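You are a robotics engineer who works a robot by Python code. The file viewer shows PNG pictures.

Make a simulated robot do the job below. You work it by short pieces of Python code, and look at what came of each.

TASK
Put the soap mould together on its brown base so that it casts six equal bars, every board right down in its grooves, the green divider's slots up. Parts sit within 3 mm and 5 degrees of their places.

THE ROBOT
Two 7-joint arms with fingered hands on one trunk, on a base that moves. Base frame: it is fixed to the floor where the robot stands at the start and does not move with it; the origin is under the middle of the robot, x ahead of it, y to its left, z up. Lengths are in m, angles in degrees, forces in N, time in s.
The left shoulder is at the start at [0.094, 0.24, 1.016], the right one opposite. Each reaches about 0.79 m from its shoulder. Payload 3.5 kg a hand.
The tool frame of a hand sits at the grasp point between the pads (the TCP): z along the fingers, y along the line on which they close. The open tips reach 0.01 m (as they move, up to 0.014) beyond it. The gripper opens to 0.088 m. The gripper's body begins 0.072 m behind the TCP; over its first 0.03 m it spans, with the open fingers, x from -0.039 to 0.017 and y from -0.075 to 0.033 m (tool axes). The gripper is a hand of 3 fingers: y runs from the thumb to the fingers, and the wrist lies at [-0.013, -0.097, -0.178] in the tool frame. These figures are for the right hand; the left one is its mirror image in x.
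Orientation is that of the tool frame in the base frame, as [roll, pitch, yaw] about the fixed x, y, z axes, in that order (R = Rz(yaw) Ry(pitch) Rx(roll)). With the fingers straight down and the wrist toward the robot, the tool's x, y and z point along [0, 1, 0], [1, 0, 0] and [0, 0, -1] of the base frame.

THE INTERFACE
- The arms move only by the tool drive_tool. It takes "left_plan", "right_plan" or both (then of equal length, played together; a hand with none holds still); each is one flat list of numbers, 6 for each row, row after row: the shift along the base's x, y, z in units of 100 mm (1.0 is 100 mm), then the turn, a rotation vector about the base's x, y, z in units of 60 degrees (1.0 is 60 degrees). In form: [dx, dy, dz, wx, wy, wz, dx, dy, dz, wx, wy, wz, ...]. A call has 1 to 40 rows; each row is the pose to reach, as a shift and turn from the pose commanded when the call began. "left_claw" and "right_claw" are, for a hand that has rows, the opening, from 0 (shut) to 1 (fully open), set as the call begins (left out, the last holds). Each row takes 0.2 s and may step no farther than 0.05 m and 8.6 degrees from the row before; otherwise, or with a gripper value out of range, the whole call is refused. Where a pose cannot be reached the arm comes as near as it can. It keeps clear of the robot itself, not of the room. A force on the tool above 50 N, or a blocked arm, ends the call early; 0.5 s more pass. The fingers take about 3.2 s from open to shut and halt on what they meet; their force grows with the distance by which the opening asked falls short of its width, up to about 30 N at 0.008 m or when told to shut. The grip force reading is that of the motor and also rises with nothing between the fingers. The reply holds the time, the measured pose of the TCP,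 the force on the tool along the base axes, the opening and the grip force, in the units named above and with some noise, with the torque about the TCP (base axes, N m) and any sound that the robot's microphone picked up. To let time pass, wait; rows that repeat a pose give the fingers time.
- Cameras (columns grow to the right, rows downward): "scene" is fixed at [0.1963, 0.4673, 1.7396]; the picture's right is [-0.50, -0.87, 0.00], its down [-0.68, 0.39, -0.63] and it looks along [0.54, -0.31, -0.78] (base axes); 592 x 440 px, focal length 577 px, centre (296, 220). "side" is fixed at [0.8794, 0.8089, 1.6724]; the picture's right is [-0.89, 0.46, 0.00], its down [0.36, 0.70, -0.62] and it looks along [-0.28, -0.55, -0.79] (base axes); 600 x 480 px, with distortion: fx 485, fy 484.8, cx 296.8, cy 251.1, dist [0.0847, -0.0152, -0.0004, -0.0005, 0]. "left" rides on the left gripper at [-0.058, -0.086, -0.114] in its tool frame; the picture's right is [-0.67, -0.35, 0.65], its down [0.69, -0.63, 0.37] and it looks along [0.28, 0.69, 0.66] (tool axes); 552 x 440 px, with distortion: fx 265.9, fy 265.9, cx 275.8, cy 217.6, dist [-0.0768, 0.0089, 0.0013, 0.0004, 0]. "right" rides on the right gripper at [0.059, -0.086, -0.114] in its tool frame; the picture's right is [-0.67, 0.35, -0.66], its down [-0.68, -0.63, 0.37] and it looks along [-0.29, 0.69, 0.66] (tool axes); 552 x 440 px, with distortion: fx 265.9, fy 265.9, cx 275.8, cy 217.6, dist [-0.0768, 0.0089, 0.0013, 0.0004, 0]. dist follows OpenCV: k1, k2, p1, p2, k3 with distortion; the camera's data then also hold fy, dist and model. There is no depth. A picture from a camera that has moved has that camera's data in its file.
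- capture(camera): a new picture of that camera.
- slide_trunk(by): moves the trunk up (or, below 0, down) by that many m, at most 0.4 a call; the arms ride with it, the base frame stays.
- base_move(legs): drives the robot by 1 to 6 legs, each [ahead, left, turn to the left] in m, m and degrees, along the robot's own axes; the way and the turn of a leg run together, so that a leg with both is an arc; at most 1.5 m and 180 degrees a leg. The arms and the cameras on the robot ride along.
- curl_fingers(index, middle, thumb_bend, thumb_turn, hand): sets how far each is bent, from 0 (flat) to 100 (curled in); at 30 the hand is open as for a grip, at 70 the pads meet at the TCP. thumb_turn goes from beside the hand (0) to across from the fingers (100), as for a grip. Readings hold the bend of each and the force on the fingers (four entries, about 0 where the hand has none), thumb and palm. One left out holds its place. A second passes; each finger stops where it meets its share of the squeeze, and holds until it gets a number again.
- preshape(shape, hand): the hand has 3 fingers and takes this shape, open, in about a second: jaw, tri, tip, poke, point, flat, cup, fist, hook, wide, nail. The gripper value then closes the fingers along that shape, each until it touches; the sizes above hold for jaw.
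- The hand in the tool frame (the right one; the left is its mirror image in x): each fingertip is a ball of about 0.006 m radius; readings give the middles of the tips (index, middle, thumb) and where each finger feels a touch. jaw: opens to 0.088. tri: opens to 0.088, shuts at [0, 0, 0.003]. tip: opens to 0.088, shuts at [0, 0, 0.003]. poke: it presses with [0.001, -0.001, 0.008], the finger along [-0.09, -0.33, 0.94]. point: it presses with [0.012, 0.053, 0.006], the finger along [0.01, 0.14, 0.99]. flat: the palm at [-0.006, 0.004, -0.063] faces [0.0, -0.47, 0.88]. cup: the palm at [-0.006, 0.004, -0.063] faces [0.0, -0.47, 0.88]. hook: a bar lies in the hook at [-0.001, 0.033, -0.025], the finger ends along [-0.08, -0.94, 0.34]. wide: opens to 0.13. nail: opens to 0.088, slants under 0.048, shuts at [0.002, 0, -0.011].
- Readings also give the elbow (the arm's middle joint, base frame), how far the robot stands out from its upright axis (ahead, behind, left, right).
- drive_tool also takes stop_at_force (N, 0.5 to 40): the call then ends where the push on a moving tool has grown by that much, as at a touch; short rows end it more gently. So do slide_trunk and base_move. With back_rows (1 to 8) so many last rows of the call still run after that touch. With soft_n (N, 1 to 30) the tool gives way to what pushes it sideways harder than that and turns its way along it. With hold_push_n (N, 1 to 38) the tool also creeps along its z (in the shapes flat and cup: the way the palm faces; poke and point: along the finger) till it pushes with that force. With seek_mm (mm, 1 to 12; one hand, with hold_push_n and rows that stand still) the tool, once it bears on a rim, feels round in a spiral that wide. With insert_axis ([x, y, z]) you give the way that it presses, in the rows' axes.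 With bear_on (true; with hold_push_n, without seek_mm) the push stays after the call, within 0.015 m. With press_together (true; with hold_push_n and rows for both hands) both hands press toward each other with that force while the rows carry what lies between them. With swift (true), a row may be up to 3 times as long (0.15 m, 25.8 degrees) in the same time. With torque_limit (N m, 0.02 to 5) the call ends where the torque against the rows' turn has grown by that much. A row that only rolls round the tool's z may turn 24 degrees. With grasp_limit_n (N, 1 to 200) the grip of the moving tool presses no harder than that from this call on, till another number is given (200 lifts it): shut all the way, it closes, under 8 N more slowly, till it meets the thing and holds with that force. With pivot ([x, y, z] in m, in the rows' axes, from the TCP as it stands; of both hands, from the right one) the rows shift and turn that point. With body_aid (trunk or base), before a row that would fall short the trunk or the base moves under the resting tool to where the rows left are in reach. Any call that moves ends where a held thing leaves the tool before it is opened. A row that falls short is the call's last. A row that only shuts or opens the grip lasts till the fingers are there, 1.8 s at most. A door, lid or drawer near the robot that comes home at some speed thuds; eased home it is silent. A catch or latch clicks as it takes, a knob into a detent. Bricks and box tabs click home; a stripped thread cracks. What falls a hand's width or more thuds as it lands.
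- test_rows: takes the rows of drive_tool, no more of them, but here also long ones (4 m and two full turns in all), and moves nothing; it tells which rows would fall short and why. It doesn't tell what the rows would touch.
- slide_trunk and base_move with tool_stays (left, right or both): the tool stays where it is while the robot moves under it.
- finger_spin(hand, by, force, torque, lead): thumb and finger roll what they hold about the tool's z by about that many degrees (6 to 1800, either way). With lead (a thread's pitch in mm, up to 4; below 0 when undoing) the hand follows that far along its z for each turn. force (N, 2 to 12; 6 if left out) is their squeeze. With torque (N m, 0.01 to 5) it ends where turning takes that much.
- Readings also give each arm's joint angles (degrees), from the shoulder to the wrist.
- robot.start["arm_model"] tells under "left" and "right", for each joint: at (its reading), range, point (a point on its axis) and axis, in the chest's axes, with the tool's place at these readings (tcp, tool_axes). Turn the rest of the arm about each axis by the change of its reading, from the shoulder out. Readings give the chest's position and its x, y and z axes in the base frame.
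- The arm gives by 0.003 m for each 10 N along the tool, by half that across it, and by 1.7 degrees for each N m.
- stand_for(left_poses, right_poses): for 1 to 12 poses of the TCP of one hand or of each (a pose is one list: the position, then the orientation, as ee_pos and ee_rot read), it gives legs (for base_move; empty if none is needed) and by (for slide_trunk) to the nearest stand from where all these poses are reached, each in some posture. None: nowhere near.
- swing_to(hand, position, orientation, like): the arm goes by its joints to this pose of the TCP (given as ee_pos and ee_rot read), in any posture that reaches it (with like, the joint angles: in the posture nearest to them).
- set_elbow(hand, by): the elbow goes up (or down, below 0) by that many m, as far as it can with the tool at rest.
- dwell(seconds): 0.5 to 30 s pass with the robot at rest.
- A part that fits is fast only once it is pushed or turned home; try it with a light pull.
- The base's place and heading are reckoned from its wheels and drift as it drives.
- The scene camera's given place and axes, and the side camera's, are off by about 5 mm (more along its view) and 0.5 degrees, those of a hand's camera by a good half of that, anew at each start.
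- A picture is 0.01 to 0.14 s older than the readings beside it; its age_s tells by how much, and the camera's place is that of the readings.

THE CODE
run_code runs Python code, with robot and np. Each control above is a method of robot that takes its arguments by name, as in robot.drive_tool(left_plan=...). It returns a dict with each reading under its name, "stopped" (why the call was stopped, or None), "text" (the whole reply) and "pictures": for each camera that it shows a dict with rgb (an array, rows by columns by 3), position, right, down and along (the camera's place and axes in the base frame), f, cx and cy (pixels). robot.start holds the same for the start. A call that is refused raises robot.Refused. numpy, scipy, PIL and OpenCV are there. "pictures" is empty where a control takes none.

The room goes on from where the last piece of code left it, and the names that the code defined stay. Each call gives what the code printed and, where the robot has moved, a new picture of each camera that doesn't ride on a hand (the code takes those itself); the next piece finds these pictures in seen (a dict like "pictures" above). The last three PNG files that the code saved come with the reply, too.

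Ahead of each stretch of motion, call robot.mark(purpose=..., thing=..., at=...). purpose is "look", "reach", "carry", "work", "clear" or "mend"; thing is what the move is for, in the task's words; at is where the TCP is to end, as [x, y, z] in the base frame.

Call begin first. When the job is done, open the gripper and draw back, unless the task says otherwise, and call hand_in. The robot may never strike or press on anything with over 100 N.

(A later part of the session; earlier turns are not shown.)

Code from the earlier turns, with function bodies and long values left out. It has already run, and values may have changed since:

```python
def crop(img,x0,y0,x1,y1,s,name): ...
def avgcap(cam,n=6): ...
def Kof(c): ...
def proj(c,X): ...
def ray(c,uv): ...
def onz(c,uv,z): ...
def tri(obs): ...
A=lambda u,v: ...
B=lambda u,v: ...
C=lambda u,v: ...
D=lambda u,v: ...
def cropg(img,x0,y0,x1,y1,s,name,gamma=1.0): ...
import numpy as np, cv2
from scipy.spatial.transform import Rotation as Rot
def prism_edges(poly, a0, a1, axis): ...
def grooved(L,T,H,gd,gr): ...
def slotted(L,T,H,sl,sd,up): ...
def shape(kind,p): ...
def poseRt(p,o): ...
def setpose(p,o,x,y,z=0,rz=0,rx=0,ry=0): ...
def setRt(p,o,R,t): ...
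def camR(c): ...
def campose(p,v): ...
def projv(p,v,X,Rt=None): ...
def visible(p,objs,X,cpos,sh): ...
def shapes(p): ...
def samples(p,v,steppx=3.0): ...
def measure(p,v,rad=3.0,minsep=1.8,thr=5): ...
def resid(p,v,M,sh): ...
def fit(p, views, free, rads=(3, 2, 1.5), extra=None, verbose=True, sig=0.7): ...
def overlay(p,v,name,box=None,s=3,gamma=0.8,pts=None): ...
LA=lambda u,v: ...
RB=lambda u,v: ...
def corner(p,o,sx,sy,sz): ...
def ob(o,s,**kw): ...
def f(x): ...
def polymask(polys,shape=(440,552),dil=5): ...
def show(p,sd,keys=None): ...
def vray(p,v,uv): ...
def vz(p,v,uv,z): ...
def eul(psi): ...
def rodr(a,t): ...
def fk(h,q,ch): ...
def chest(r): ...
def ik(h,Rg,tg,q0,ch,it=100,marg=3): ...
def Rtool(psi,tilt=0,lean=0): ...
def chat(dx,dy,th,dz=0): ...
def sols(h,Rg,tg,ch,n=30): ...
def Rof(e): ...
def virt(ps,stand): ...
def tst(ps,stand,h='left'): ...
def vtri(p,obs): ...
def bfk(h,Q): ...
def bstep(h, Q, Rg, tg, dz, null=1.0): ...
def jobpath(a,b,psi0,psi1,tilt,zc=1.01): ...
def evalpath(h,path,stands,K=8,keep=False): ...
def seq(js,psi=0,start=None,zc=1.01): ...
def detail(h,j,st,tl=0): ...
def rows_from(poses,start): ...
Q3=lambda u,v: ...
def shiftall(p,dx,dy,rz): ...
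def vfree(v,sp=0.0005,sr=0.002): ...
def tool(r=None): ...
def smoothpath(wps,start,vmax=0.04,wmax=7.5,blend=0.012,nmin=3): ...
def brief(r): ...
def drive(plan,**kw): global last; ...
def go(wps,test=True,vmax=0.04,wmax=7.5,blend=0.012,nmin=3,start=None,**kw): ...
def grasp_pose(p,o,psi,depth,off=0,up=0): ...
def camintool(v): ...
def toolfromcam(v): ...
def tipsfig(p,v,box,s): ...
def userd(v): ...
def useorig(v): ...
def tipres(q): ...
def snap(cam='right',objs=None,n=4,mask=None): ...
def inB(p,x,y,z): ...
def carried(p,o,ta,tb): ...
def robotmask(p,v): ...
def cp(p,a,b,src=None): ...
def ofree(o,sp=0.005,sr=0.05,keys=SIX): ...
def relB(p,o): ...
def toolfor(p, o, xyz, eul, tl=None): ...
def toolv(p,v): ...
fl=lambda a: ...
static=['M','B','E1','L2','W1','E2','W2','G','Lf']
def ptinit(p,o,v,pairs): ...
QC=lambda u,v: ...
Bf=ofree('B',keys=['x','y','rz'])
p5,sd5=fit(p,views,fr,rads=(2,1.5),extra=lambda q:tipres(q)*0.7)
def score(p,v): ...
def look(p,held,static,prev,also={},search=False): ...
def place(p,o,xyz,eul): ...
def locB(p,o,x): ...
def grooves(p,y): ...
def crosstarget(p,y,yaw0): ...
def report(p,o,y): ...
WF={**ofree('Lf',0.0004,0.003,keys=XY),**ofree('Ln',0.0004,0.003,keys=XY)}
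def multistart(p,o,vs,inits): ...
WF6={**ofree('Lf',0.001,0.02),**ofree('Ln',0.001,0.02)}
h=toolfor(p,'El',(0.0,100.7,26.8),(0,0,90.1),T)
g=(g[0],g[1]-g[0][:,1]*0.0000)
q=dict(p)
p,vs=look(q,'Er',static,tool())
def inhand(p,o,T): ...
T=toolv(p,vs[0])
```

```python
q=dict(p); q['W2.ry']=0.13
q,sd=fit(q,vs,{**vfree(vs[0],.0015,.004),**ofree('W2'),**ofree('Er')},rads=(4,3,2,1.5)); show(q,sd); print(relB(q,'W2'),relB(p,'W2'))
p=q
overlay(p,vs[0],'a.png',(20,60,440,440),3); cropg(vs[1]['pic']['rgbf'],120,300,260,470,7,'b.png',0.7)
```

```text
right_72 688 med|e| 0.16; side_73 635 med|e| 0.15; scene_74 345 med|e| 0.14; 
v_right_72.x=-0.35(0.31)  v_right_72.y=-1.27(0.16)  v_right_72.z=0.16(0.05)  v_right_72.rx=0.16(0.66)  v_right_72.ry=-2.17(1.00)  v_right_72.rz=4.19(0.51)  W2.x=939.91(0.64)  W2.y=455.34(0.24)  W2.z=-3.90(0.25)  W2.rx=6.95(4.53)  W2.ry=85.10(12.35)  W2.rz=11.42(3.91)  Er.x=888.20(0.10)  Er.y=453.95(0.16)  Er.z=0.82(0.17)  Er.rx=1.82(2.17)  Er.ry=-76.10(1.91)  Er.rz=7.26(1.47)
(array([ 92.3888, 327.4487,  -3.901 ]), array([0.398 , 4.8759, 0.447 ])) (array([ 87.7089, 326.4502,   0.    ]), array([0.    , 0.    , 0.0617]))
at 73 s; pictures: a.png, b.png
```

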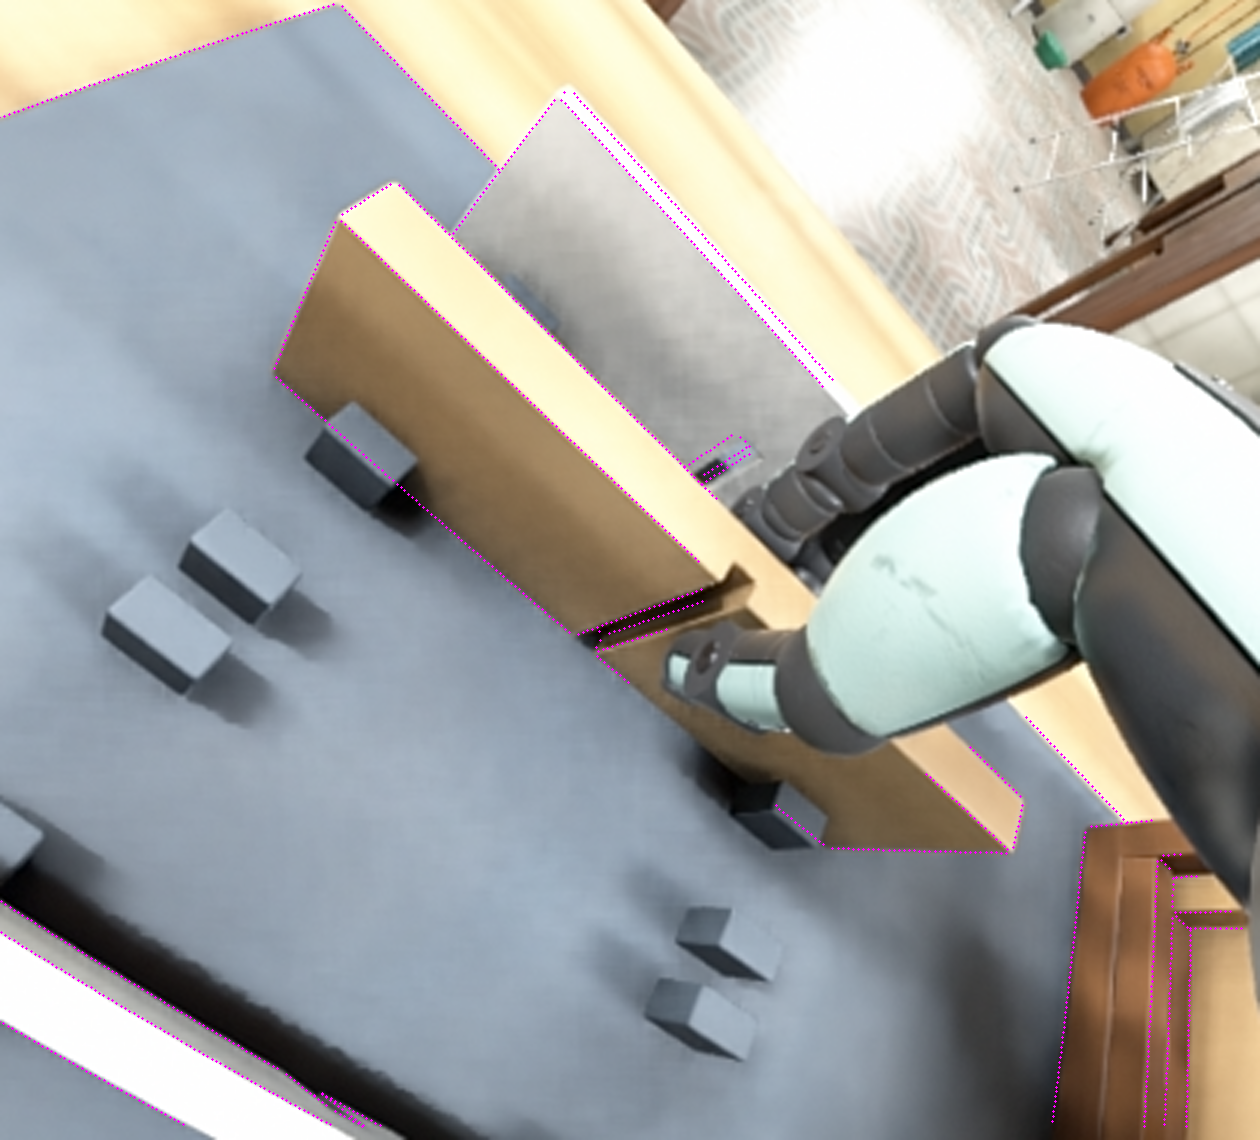

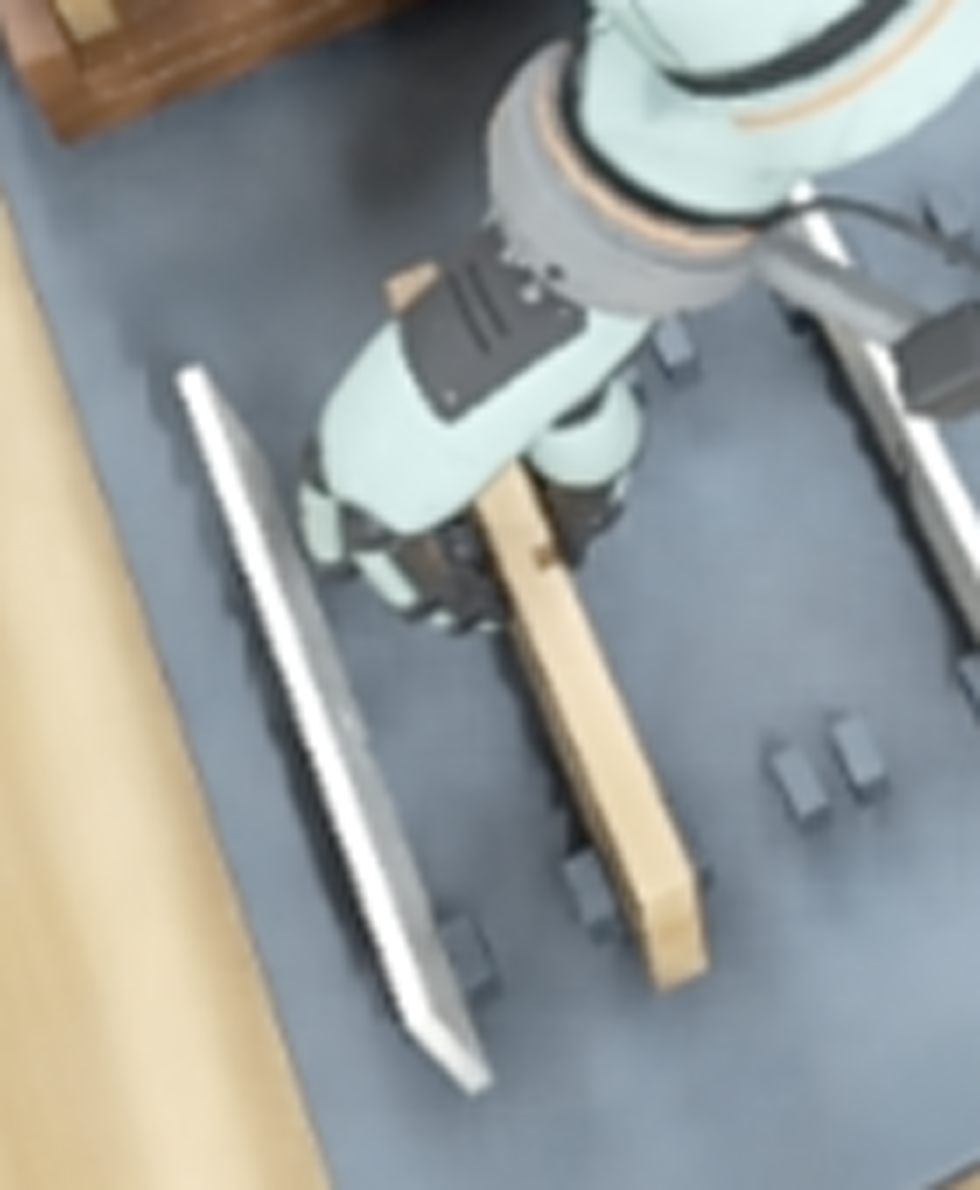

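```python
T=toolv(p,vs[0])
q=dict(p); setpose(q,'W2',0.9352,0.4543,0.0005,0.004,0,0.17); q,sd=fit(q,vs,ofree('W2',keys=['x','y','ry','rz']),rads=(3,2,1.5)); show(q,sd); p=q
h=toolfor(p,'Er',(0,-102.5,97),(0,0,-90),T)
robot.mark(purpose='carry',thing='second end board',at=fl(h[1]-[0,0,0.069]))
go([(T[0],T[1]+[0,0,0.02],3),(T[0],T[1]+[0,0,0.125]),(h[0],np.r_[h[1][:2],1.025]),(h[0],h[1],1.5)],start=T,right_claw=0.0,grasp_limit_n=20)
p,vs=look(p,'Er',static,T,search=True,also=WF); report(p,'Er',-p['wy'])
T=toolv(p,vs[0]); print('in hand',inhand(p,'Er',T))
overlay(p,vs[0],'a.png',(20,60,440,440),3); overlay(p,vs[1],'b.png',(60,130,250,330),6); overlay(p,vs[2],'c.png',(180,100,400,300),5)
```

```text
right_72 654 med|e| 0.15; side_73 655 med|e| 0.16; scene_74 332 med|e| 0.14; 
W2.x=934.75(0.28)  W2.y=454.96(0.13)  W2.ry=182.58(5.83)  W2.rz=-0.93(2.85)
t 77.1 stopped: None | pos [0.8373, 0.0189, 0.9973] rot [-175.9, 0.5, 0.1] F [0.1, 0.1, -1.1] T [0.0, 0.0, -0.03] w 0.0032 gf 20.3
    right_bend: [68.0, 69.0, 66.0, 100.0]
    right_finger forces: [13.9, 6.5, 0.1, 0.0, 20.5, 0.1]
    right_fingertips: [[0.0058, 0.0068, 0.0037], [-0.0089, 0.0076, 0.0024], [-0.0001, -0.0121, 0.0029]]
    right_touch: [[0.0046, 0.0037, 0.0042], [-0.01, 0.0037, 0.0028], [-0.0008, -0.0082, 0.0027]]
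    right_joint angles: [144.2, 70.6, -123.0, 84.4, -125.3, 122.4, -103.9]
    right joints allow a turn about the tool's z of: [60.0, -90.0]
    robot x, y, heading: [0.2537, 0.3905, -0.2]
    chest position: [0.3182, 0.3898, 1.0246]
search [201, 201, 201, 201, 201, 201, 201, 201]
scores [506, 506, 506]
hand only [  -2.74   -103.3155   97.3217] [ -3.0656   2.906  -89.2056]
right_75 688 med|e| 0.18; side_76 914 med|e| 0.16; scene_77 846 med|e| 0.12; 
view offs [0.12, -1.16, -2.1, -2.73, 0.84, 0.13]
fixed only [  -2.8796 -102.8999   98.526 ] [ -2.3395   2.7941 -88.5567]
Er [  -2.9498 -103.1212   97.961 ] [ -2.859    2.8938 -89.0874] sd [0.14, 0.17, 0.21, 2.46, 2.38, 1.85]
Lf [85.5703  0.5208 15.6   ] [ 0.      0.     -0.0308] sd [0.11, 0.14, 1.25]
Ln [-86.0641  -0.2778  15.6   ] [   0.        0.     -179.9254] sd [0.12, 0.17, 1.45]
tool by vision [0.8383 0.0197 0.9992] [-175.8318    0.589    -0.0187]
far end - groove [-3.87 -1.01 10.73]  near end - groove [-1.62 -3.29 19.06] grooves [  84.45 -100.57   83.07] [ -84.87 -101.37   83.07]
in hand (array([ 8.3, -1.9, 39. ]), array([-1.31, -2.34, -1.14]))
at 77 s; pictures: scene, side, a.png, b.png, c.png
```

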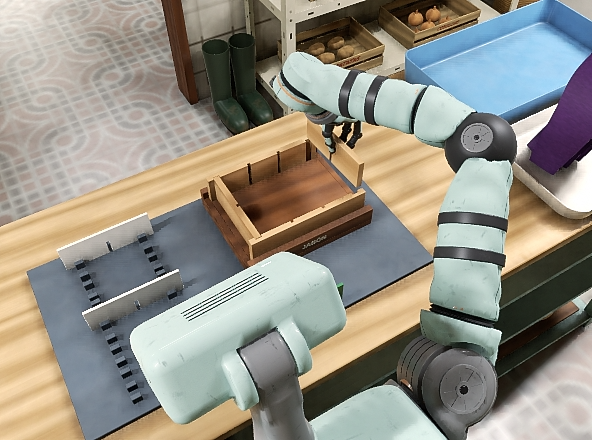

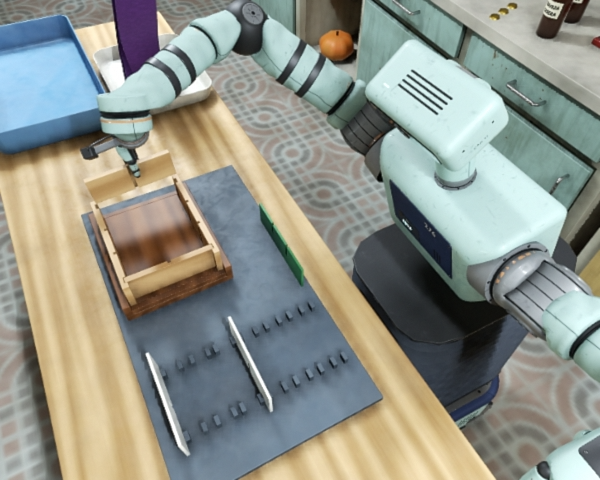

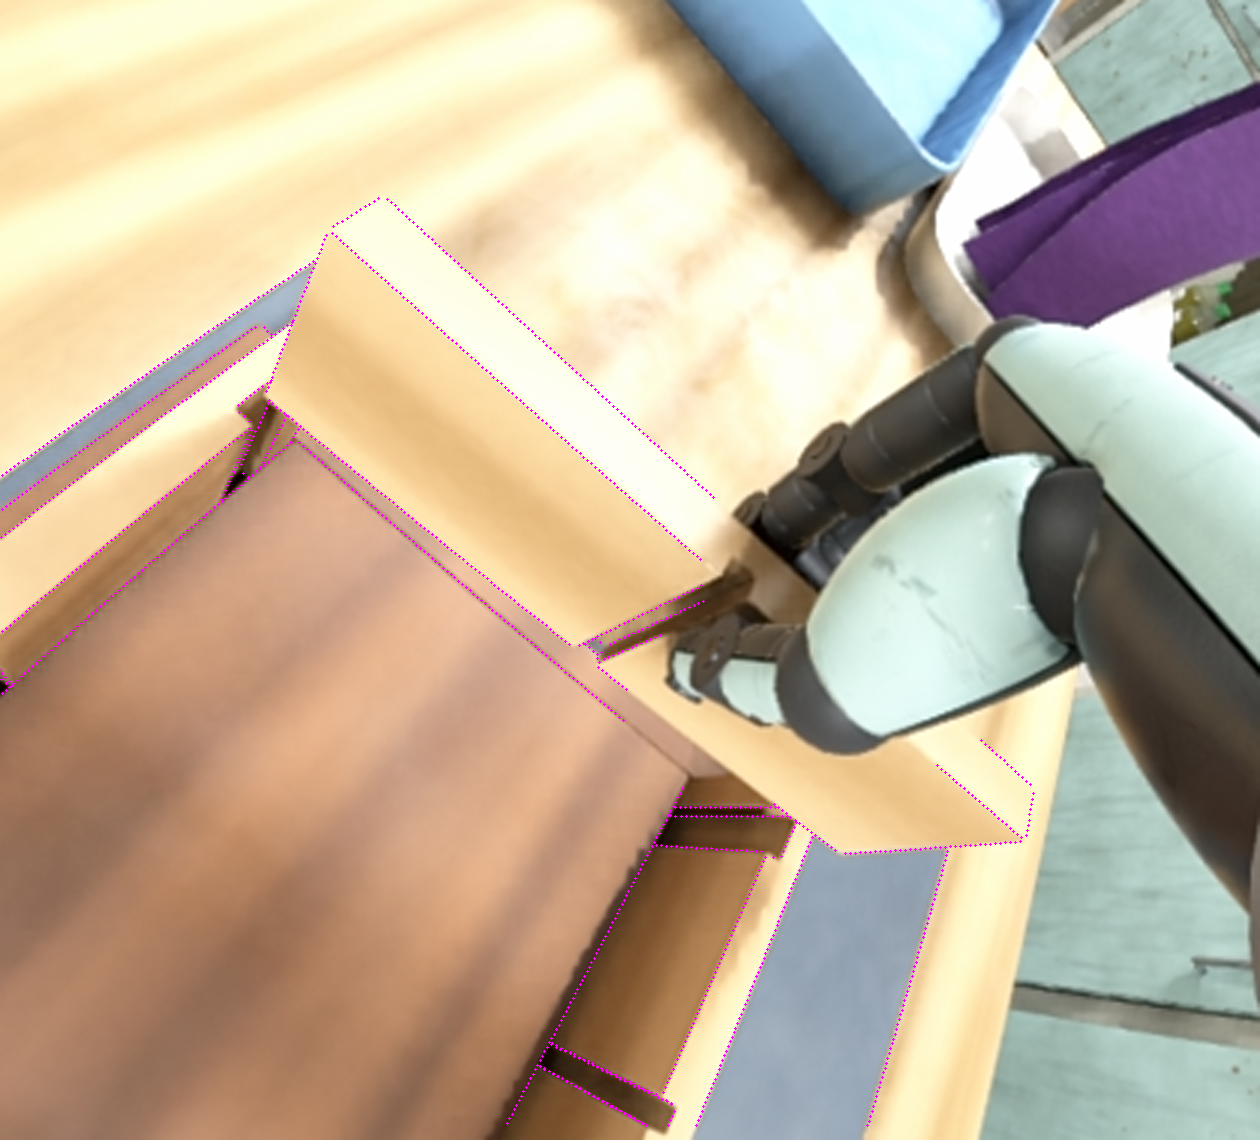

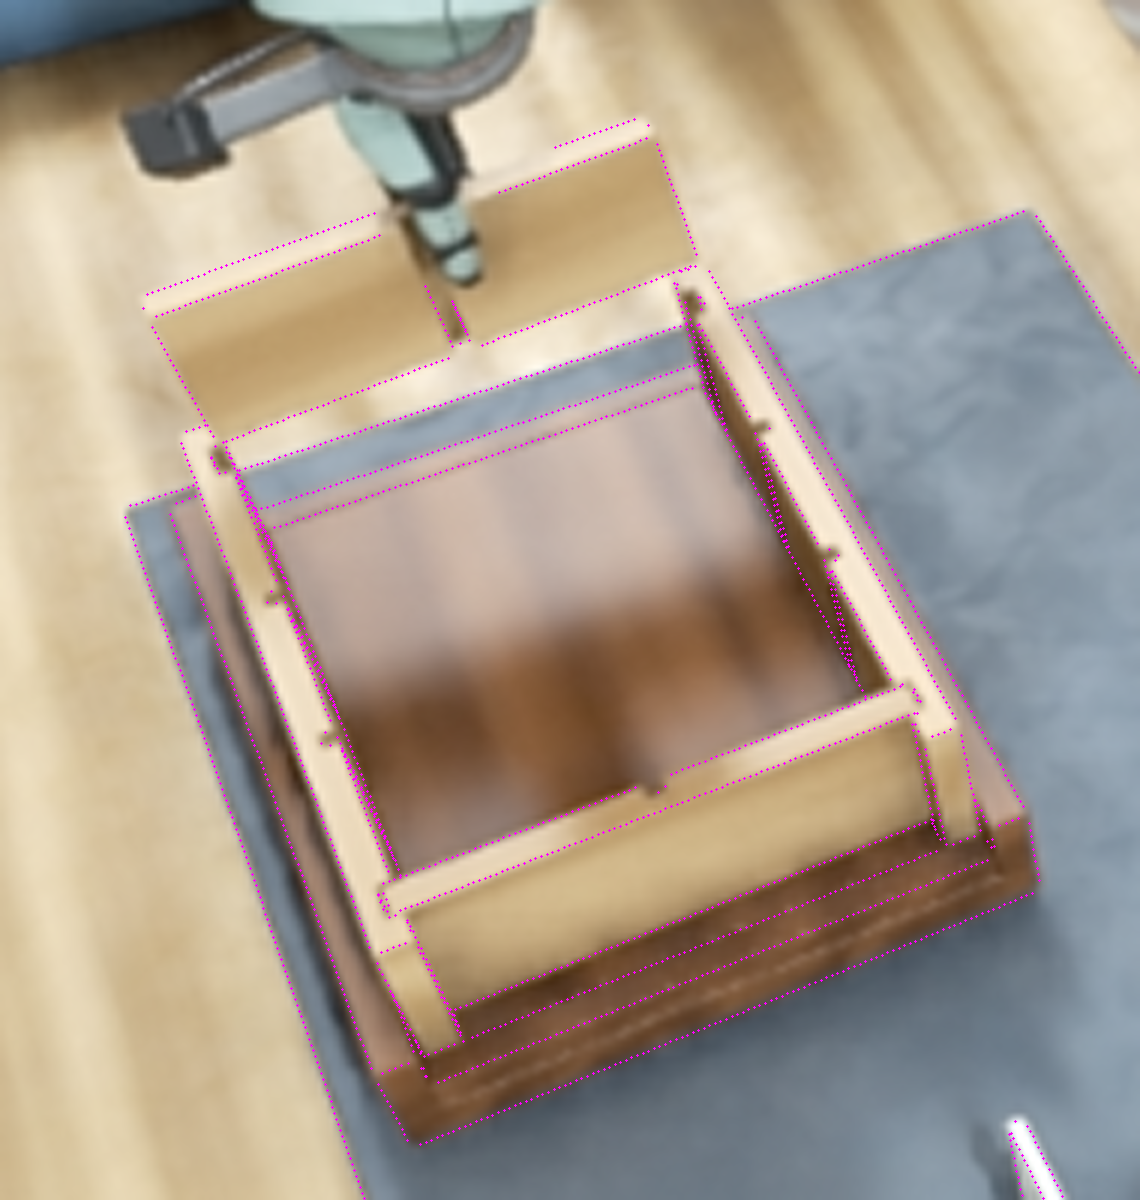

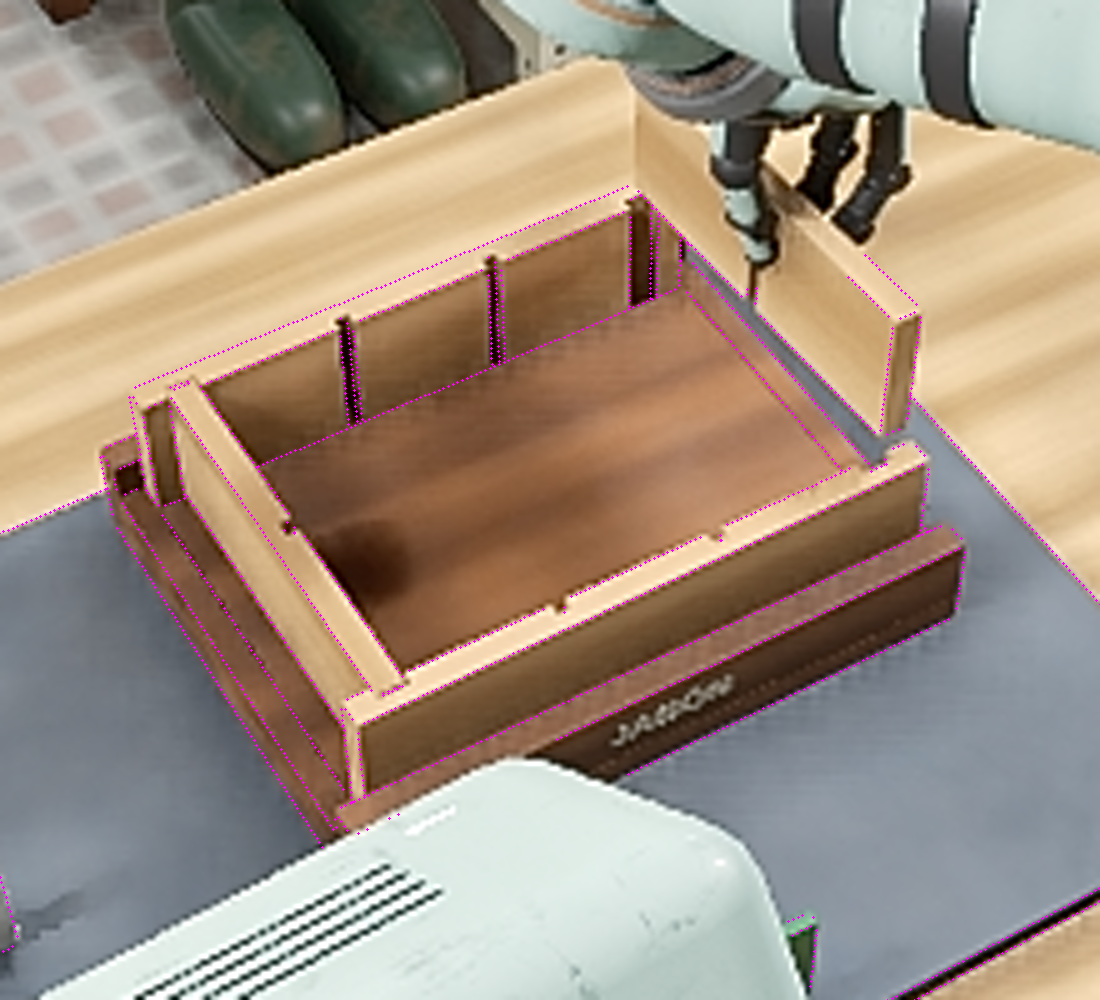

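```python
v10=vs; cp(p,'Er','Er10')
for v in v10: v['objs']=[o if o!='Er' else 'Er10' for o in v['objs']]
c,yw=crosstarget(p,-p['wy'],-90); print(c,yw)
def step(o,y,wps,vmax=0.004,wmax=2.5,blend=0.001,nmin=2,also=None,rep=None,**kw):
    global p,vs,T
    hs=[toolfor(p,o,w[0],w[1],T)+tuple(w[2:]) for w in wps]; print('aim',hs[-1][1],Rot.from_matrix(hs[-1][0]).as_euler('xyz',degrees=True))
    go(hs,start=T,vmax=vmax,wmax=wmax,blend=blend,nmin=nmin,**kw)
    p,vs=look(p,o,static,T,also=WF if also is None else also); (rep or report)(p,o,y)
    T=toolv(p,vs[0]); print('in hand',inhand(p,o,T))
step('Er',-p['wy'],[(c+[0,0,6],(0,0.5,yw)),(c+[0,0,1.6],(0,0.5,yw))])
overlay(p,vs[0],'a.png',(60,130,180,250),9); overlay(p,vs[0],'b.png',(240,290,380,400),9)
```

```text
[  -0.2083 -100.9711   83.0657] -89.73007046419781
aim [0.839  0.0236 0.9856] [-178.1666   -2.3173   -0.7108]
t 78.6 stopped: None | pos [0.8378, 0.026, 0.9841] rot [-177.9, -2.4, -0.6] F [-0.4, 0.3, -0.5] T [-0.03, 0.02, 0.01] w 0.0032 gf 20.3
    right_bend: [68.0, 69.0, 66.0, 100.0]
    right_finger forces: [13.9, 6.6, 0.0, 0.1, 20.6, 0.1]
    right_fingertips: [[0.0058, 0.0068, 0.0037], [-0.0089, 0.0076, 0.0024], [-0.0001, -0.0121, 0.0029]]
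    right_touch: [[0.0054, 0.0043, 0.0043], [-0.0093, 0.0043, 0.0029], [0.0002, -0.008, 0.0024]]
    right_joint angles: [142.7, 71.0, -121.9, 88.6, -127.4, 120.5, -96.6]
    right joints allow a turn about the tool's z of: [80.0, -90.0]
    robot x, y, heading: [0.2537, 0.3905, -0.2]
    chest position: [0.3179, 0.3898, 1.0246]
scores [459, 459, 459]
hand only [  0.0036 -98.9962  83.5998] [ -0.1925   0.6201 -89.8306]
right_78 639 med|e| 0.18; side_79 849 med|e| 0.16; scene_80 812 med|e| 0.13; 
view offs [-1.27, -1.24, -0.53, 1.22, 4.72, 1.14]
fixed only [  0.246  -99.0897  82.9426] [  0.3063   0.7339 -89.3251]
Er [  0.0238 -98.9747  83.4846] [ -0.1816   0.5778 -89.7772] sd [0.15, 0.19, 0.22, 2.59, 2.61, 2.0]
Lf [85.5226  0.6293 15.6   ] [ 0.      0.     -0.0212] sd [0.1, 0.19, 1.3]
Ln [-85.9939  -0.3229  15.6   ] [   0.        0.     -179.9613] sd [0.12, 0.2, 1.47]
tool by vision [0.8393 0.0256 0.9846] [-178.1472   -2.2964   -0.6918]
far end - groove [-0.74  1.82  0.15]  near end - groove [1.23 2.11 0.68] grooves [  84.42 -100.46   83.07] [ -84.86 -101.42   83.07]
in hand (array([ 8.2, -1.9, 39.1]), array([-1.25, -2.5 , -1.07]))
at 79 s; pictures: scene, side, a.png, b.png
```

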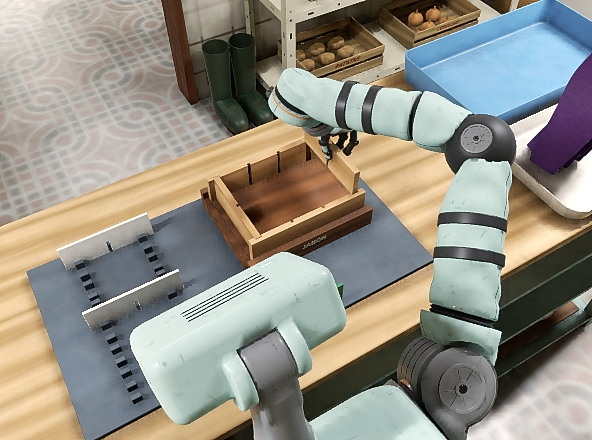

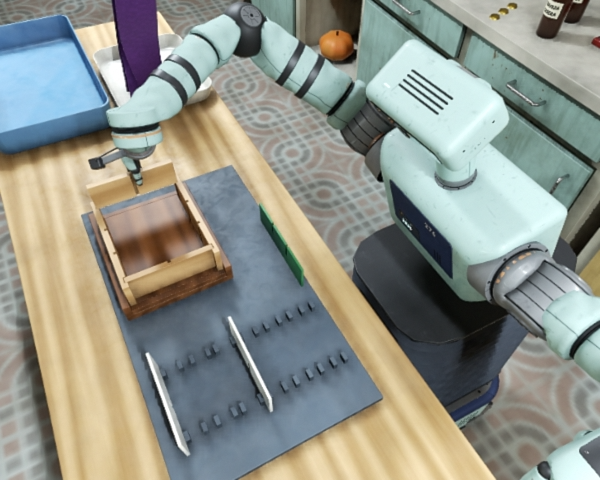

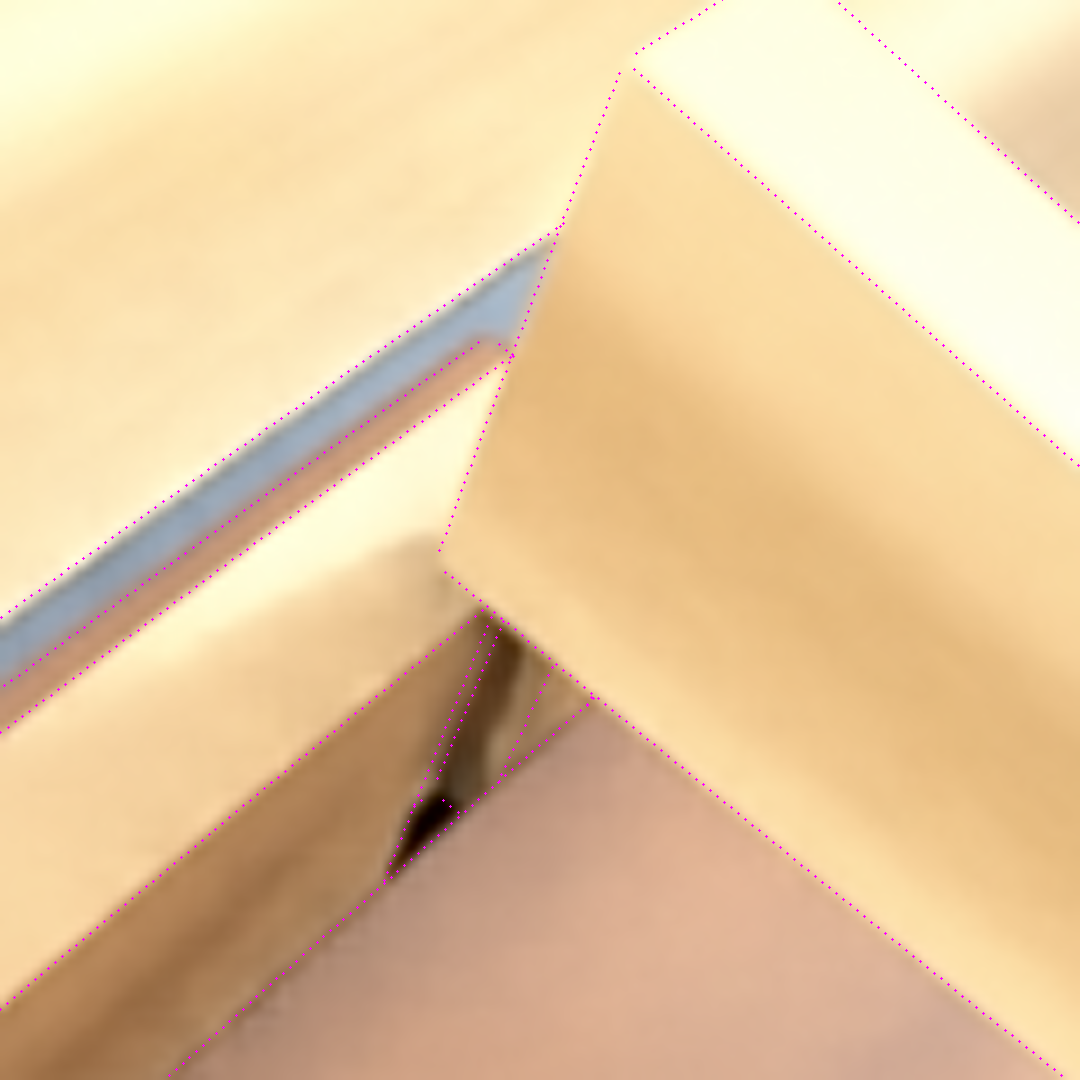

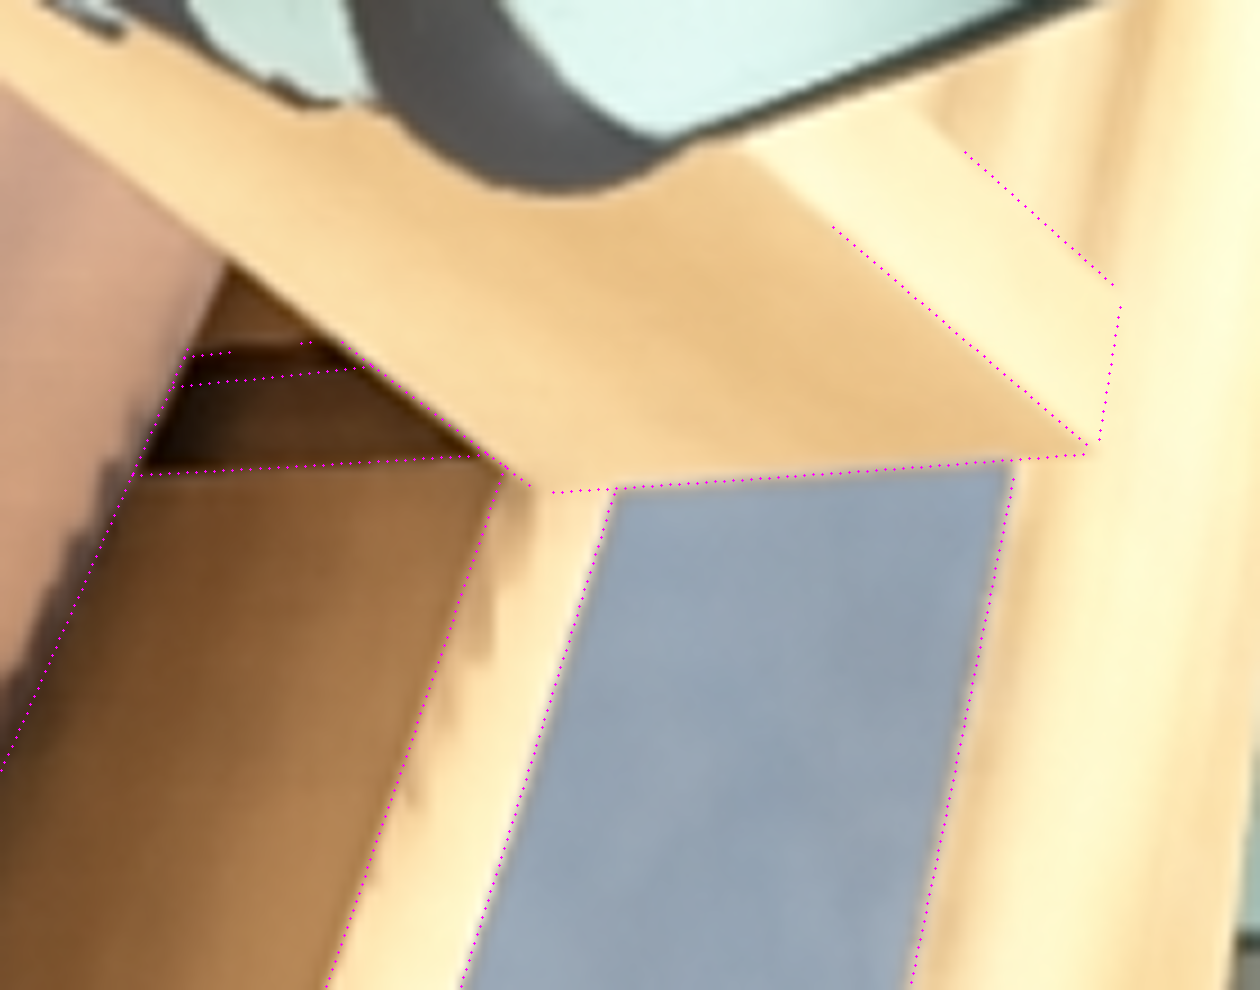

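```python
robot.mark(purpose='work',thing='second end board',at=fl([T[1][0],T[1][1]-0.002,0.929]))
c,yw=crosstarget(p,-p['wy'],-90)
step('Er',-p['wy'],[(c+[0,0,0.1],(0,0.6,yw)),(c+[0,-0.2,-1.2],(0,0.6,yw))],vmax=0.0012,blend=0.0002,stop_at_force=5)
overlay(p,vs[0],'a.png',(60,130,180,250),9); overlay(p,vs[0],'b.png',(240,290,380,400),9)
```

```text
aim [0.8389 0.0234 0.983 ] [-178.1214   -2.4775   -0.5954]
t 79.9 stopped: None | pos [0.8373, 0.0233, 0.9819] rot [-178.3, -2.8, -0.7] F [0.0, 0.9, -1.1] T [-0.03, 0.01, -0.01] w 0.0032 gf 19.8
    right_bend: [68.0, 69.0, 66.0, 100.0]
    right_finger forces: [13.9, 6.6, 0.0, 0.1, 20.5, 0.0]
    right_fingertips: [[0.0058, 0.0068, 0.0037], [-0.0089, 0.0076, 0.0024], [-0.0001, -0.0121, 0.0029]]
    right_touch: [[0.0056, 0.0042, 0.0035], [-0.0088, 0.0045, 0.0034], [0.0001, -0.0083, 0.0024]]
    right_joint angles: [142.5, 71.4, -122.0, 89.3, -127.8, 120.1, -95.9]
    right joints allow a turn about the tool's z of: [80.0, -90.0]
    robot x, y, heading: [0.2537, 0.3905, -0.2]
    chest position: [0.3179, 0.3898, 1.0246]
scores [426, 425, 425]
hand only [  -0.4801 -101.0425   81.0628] [  0.1882   0.4526 -89.8029]
right_81 598 med|e| 0.21; side_82 843 med|e| 0.16; scene_83 810 med|e| 0.13; 
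view offs [-1.41, -0.5, -0.84, 1.65, 3.84, -0.64]
fixed only [  -0.2404 -101.2665   80.4071] [  0.5774   0.6517 -89.3536]
Er [  -0.4527 -101.0876   81.0371] [  0.1981   0.4233 -89.7724] sd [0.15, 0.2, 0.22, 2.59, 3.53, 2.05]
Lf [85.5283  0.5905 15.6   ] [ 0.     0.    -0.002] sd [0.11, 0.2, 1.3]
Ln [-85.977   -0.3458  15.6   ] [   0.        0.     -179.9635] sd [0.12, 0.2, 1.46]
tool by vision [0.8386 0.0236 0.9822] [-178.5043   -2.6693   -0.6899]
far end - groove [-1.26 -0.25 -1.74]  near end - groove [ 0.74  0.02 -2.32] grooves [  84.46 -100.5    83.07] [ -84.85 -101.44   83.07]
in hand (array([ 8.2, -2. , 39.2]), array([-1.04, -2.49, -1.08]))
at 80 s; pictures: scene, side, a.png, b.png
```

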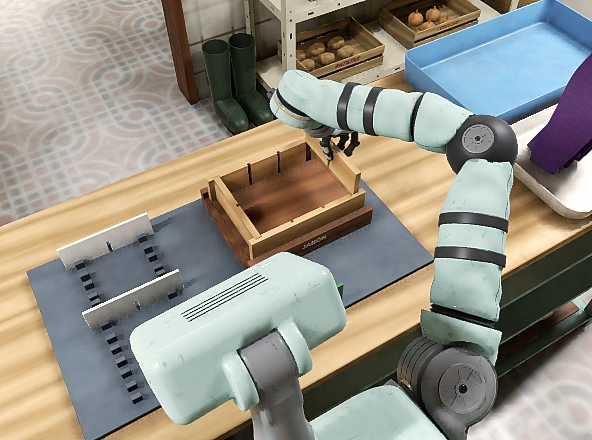

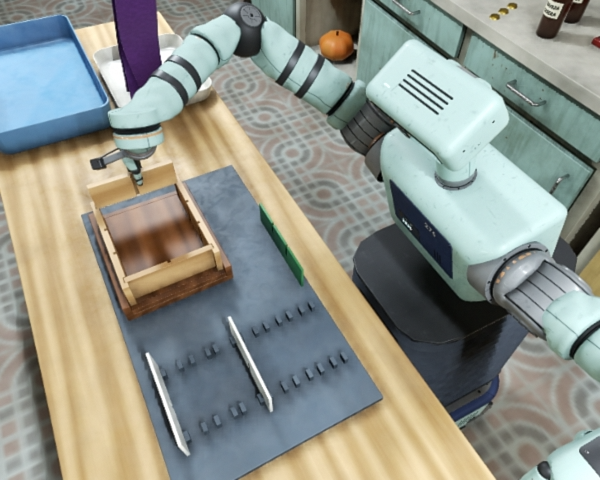

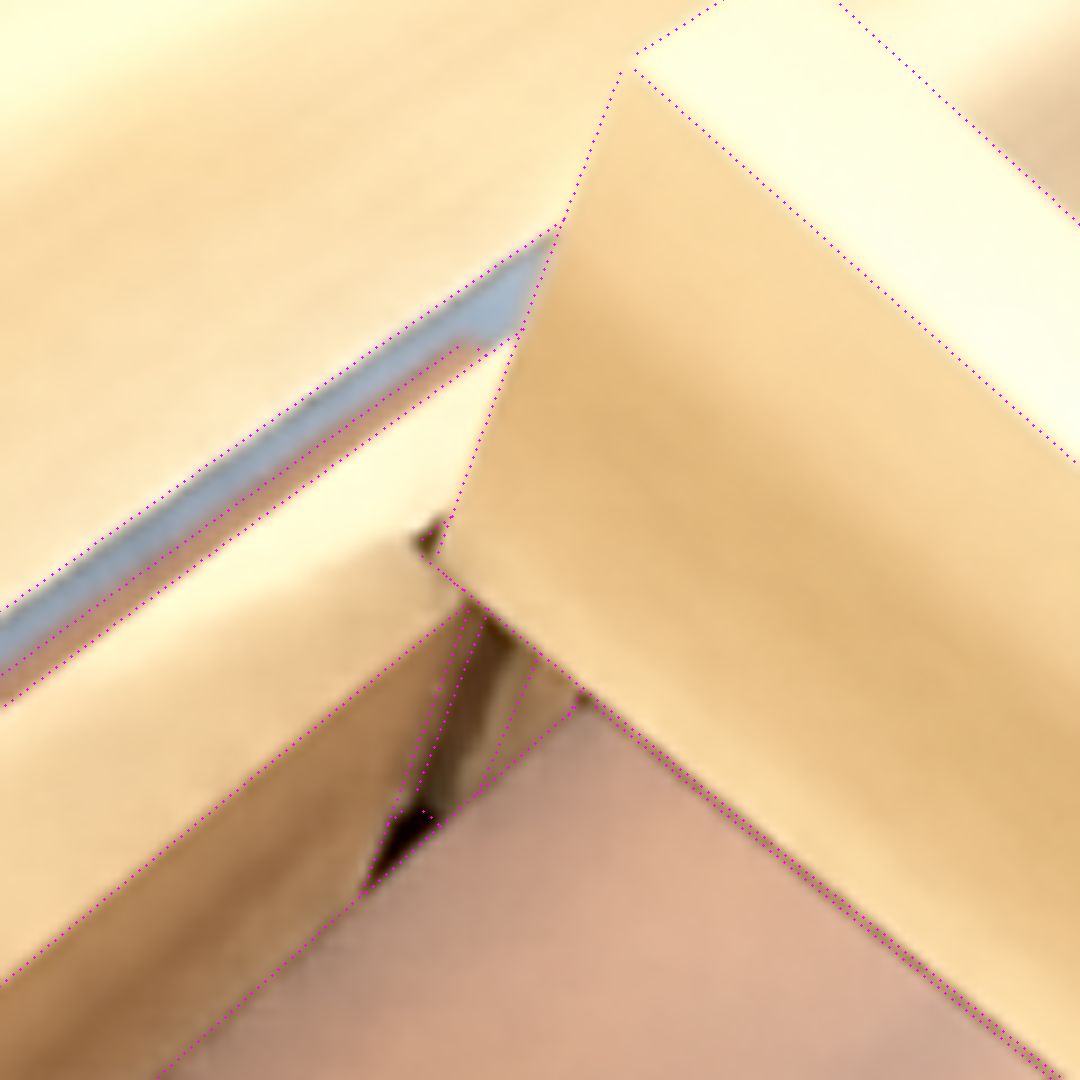

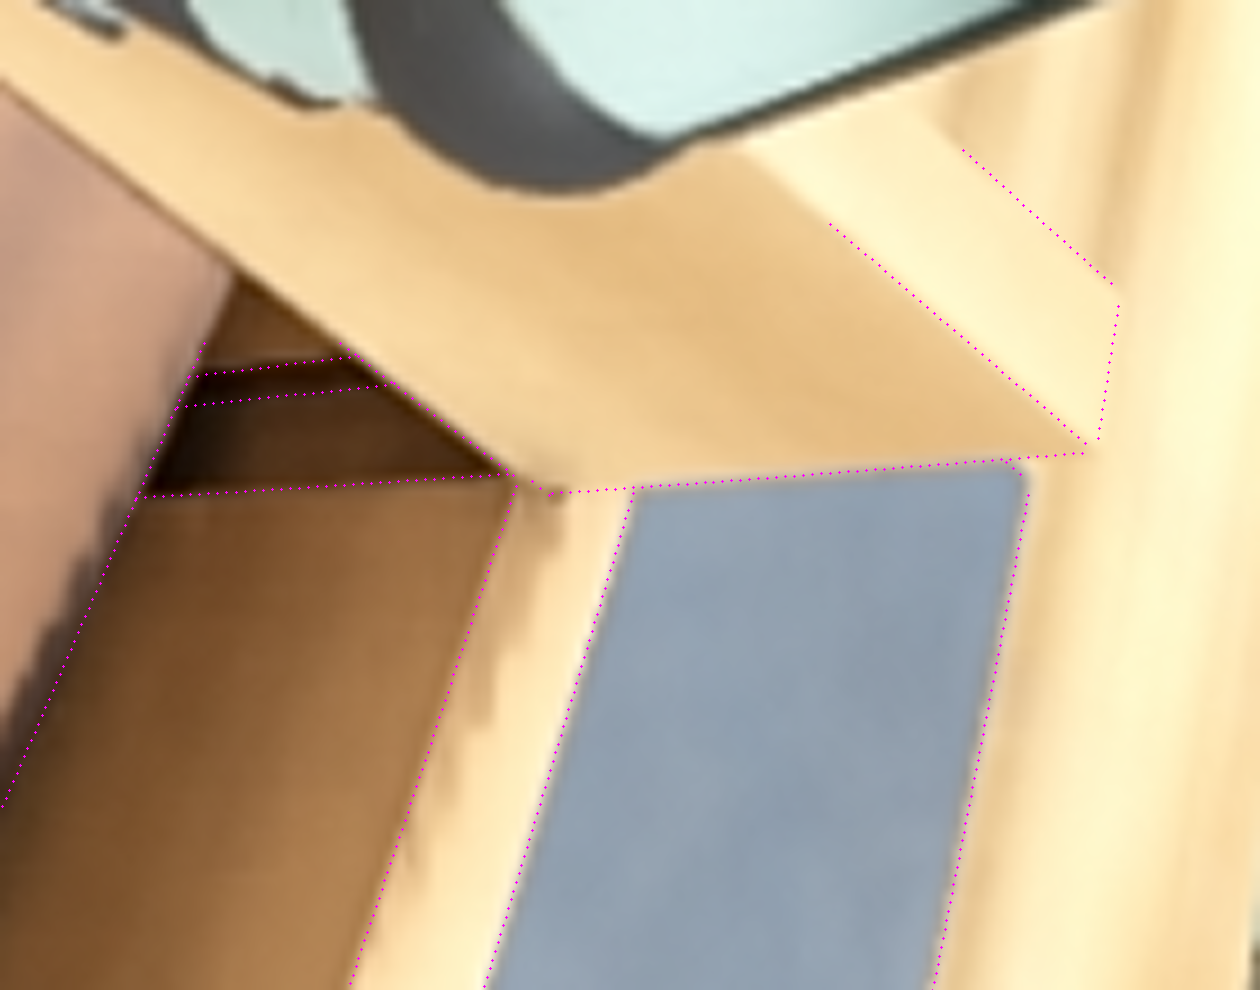

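```python
c,yw=crosstarget(p,-p['wy'],-90)
step('Er',-p['wy'],[((c[0],c[1],27.0),(0,0.2,yw))],vmax=0.005,stop_at_force=6)
overlay(p,vs[0],'a.png',(20,60,440,440),3)
```

```text
aim [0.839  0.0239 0.9282] [-178.7316   -2.4756   -0.5896]
t 82.8 stopped: None | pos [0.8396, 0.0234, 0.9295] rot [-178.2, -2.9, -0.8] F [0.6, -0.2, 1.8] T [0.01, 0.02, -0.01] w 0.0031 gf 20.0
    right_bend: [68.0, 69.0, 66.0, 100.0]
    right_finger forces: [14.1, 7.2, 0.0, 0.0, 20.9, 0.0]
    right_fingertips: [[0.0058, 0.0068, 0.0037], [-0.0093, 0.0068, 0.0034], [-0.0001, -0.0121, 0.0029]]
    right_touch: [[0.0046, 0.0041, 0.0043], [-0.0089, 0.0034, 0.0032], [-0.0005, -0.0074, 0.0022]]
    right_joint angles: [135.3, 71.9, -119.8, 92.6, -128.2, 114.4, -87.7]
    right joints allow a turn about the tool's z of: [250.0, -100.0]
    robot x, y, heading: [0.2537, 0.3905, -0.2]
    chest position: [0.3178, 0.39, 1.0247]
scores [427, 428, 427]
hand only [  -0.0331 -102.2844   27.0208] [ -0.6133  -0.4139 -90.3535]
right_84 560 med|e| 0.13; side_85 792 med|e| 0.17; scene_86 755 med|e| 0.16; 
view offs [-1.25, -0.44, 1.0, -1.4, 4.39, -2.85]
fixed only [   0.3907 -102.3287   27.5277] [ -0.662   -0.2766 -90.3001]
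Er [   0.0044 -102.5834   27.134 ] [ -0.7068  -0.3002 -90.4585] sd [0.34, 0.44, 0.51, 6.56, 4.9, 5.09]
Lf [85.7279 -0.0485 15.6   ] [ 0.      0.     -0.0309] sd [0.1, 0.19, 1.2]
Ln [-85.8953  -0.3402  15.6   ] [  0.       0.     179.8606] sd [0.12, 0.2, 1.41]
tool by vision [0.8398 0.0228 0.9286] [-178.2716   -2.5993   -0.8264]
far end - groove [ -0.96  -2.12 -56.96]  near end - groove [  1.44  -0.47 -54.9 ] grooves [  84.61 -101.14   83.07] [ -85.08 -101.44   83.07]
in hand (array([ 7.5, -1.1, 39.5]), array([-2.02, -3.31, -0.53]))
at 83 s; pictures: scene, side, a.png
```

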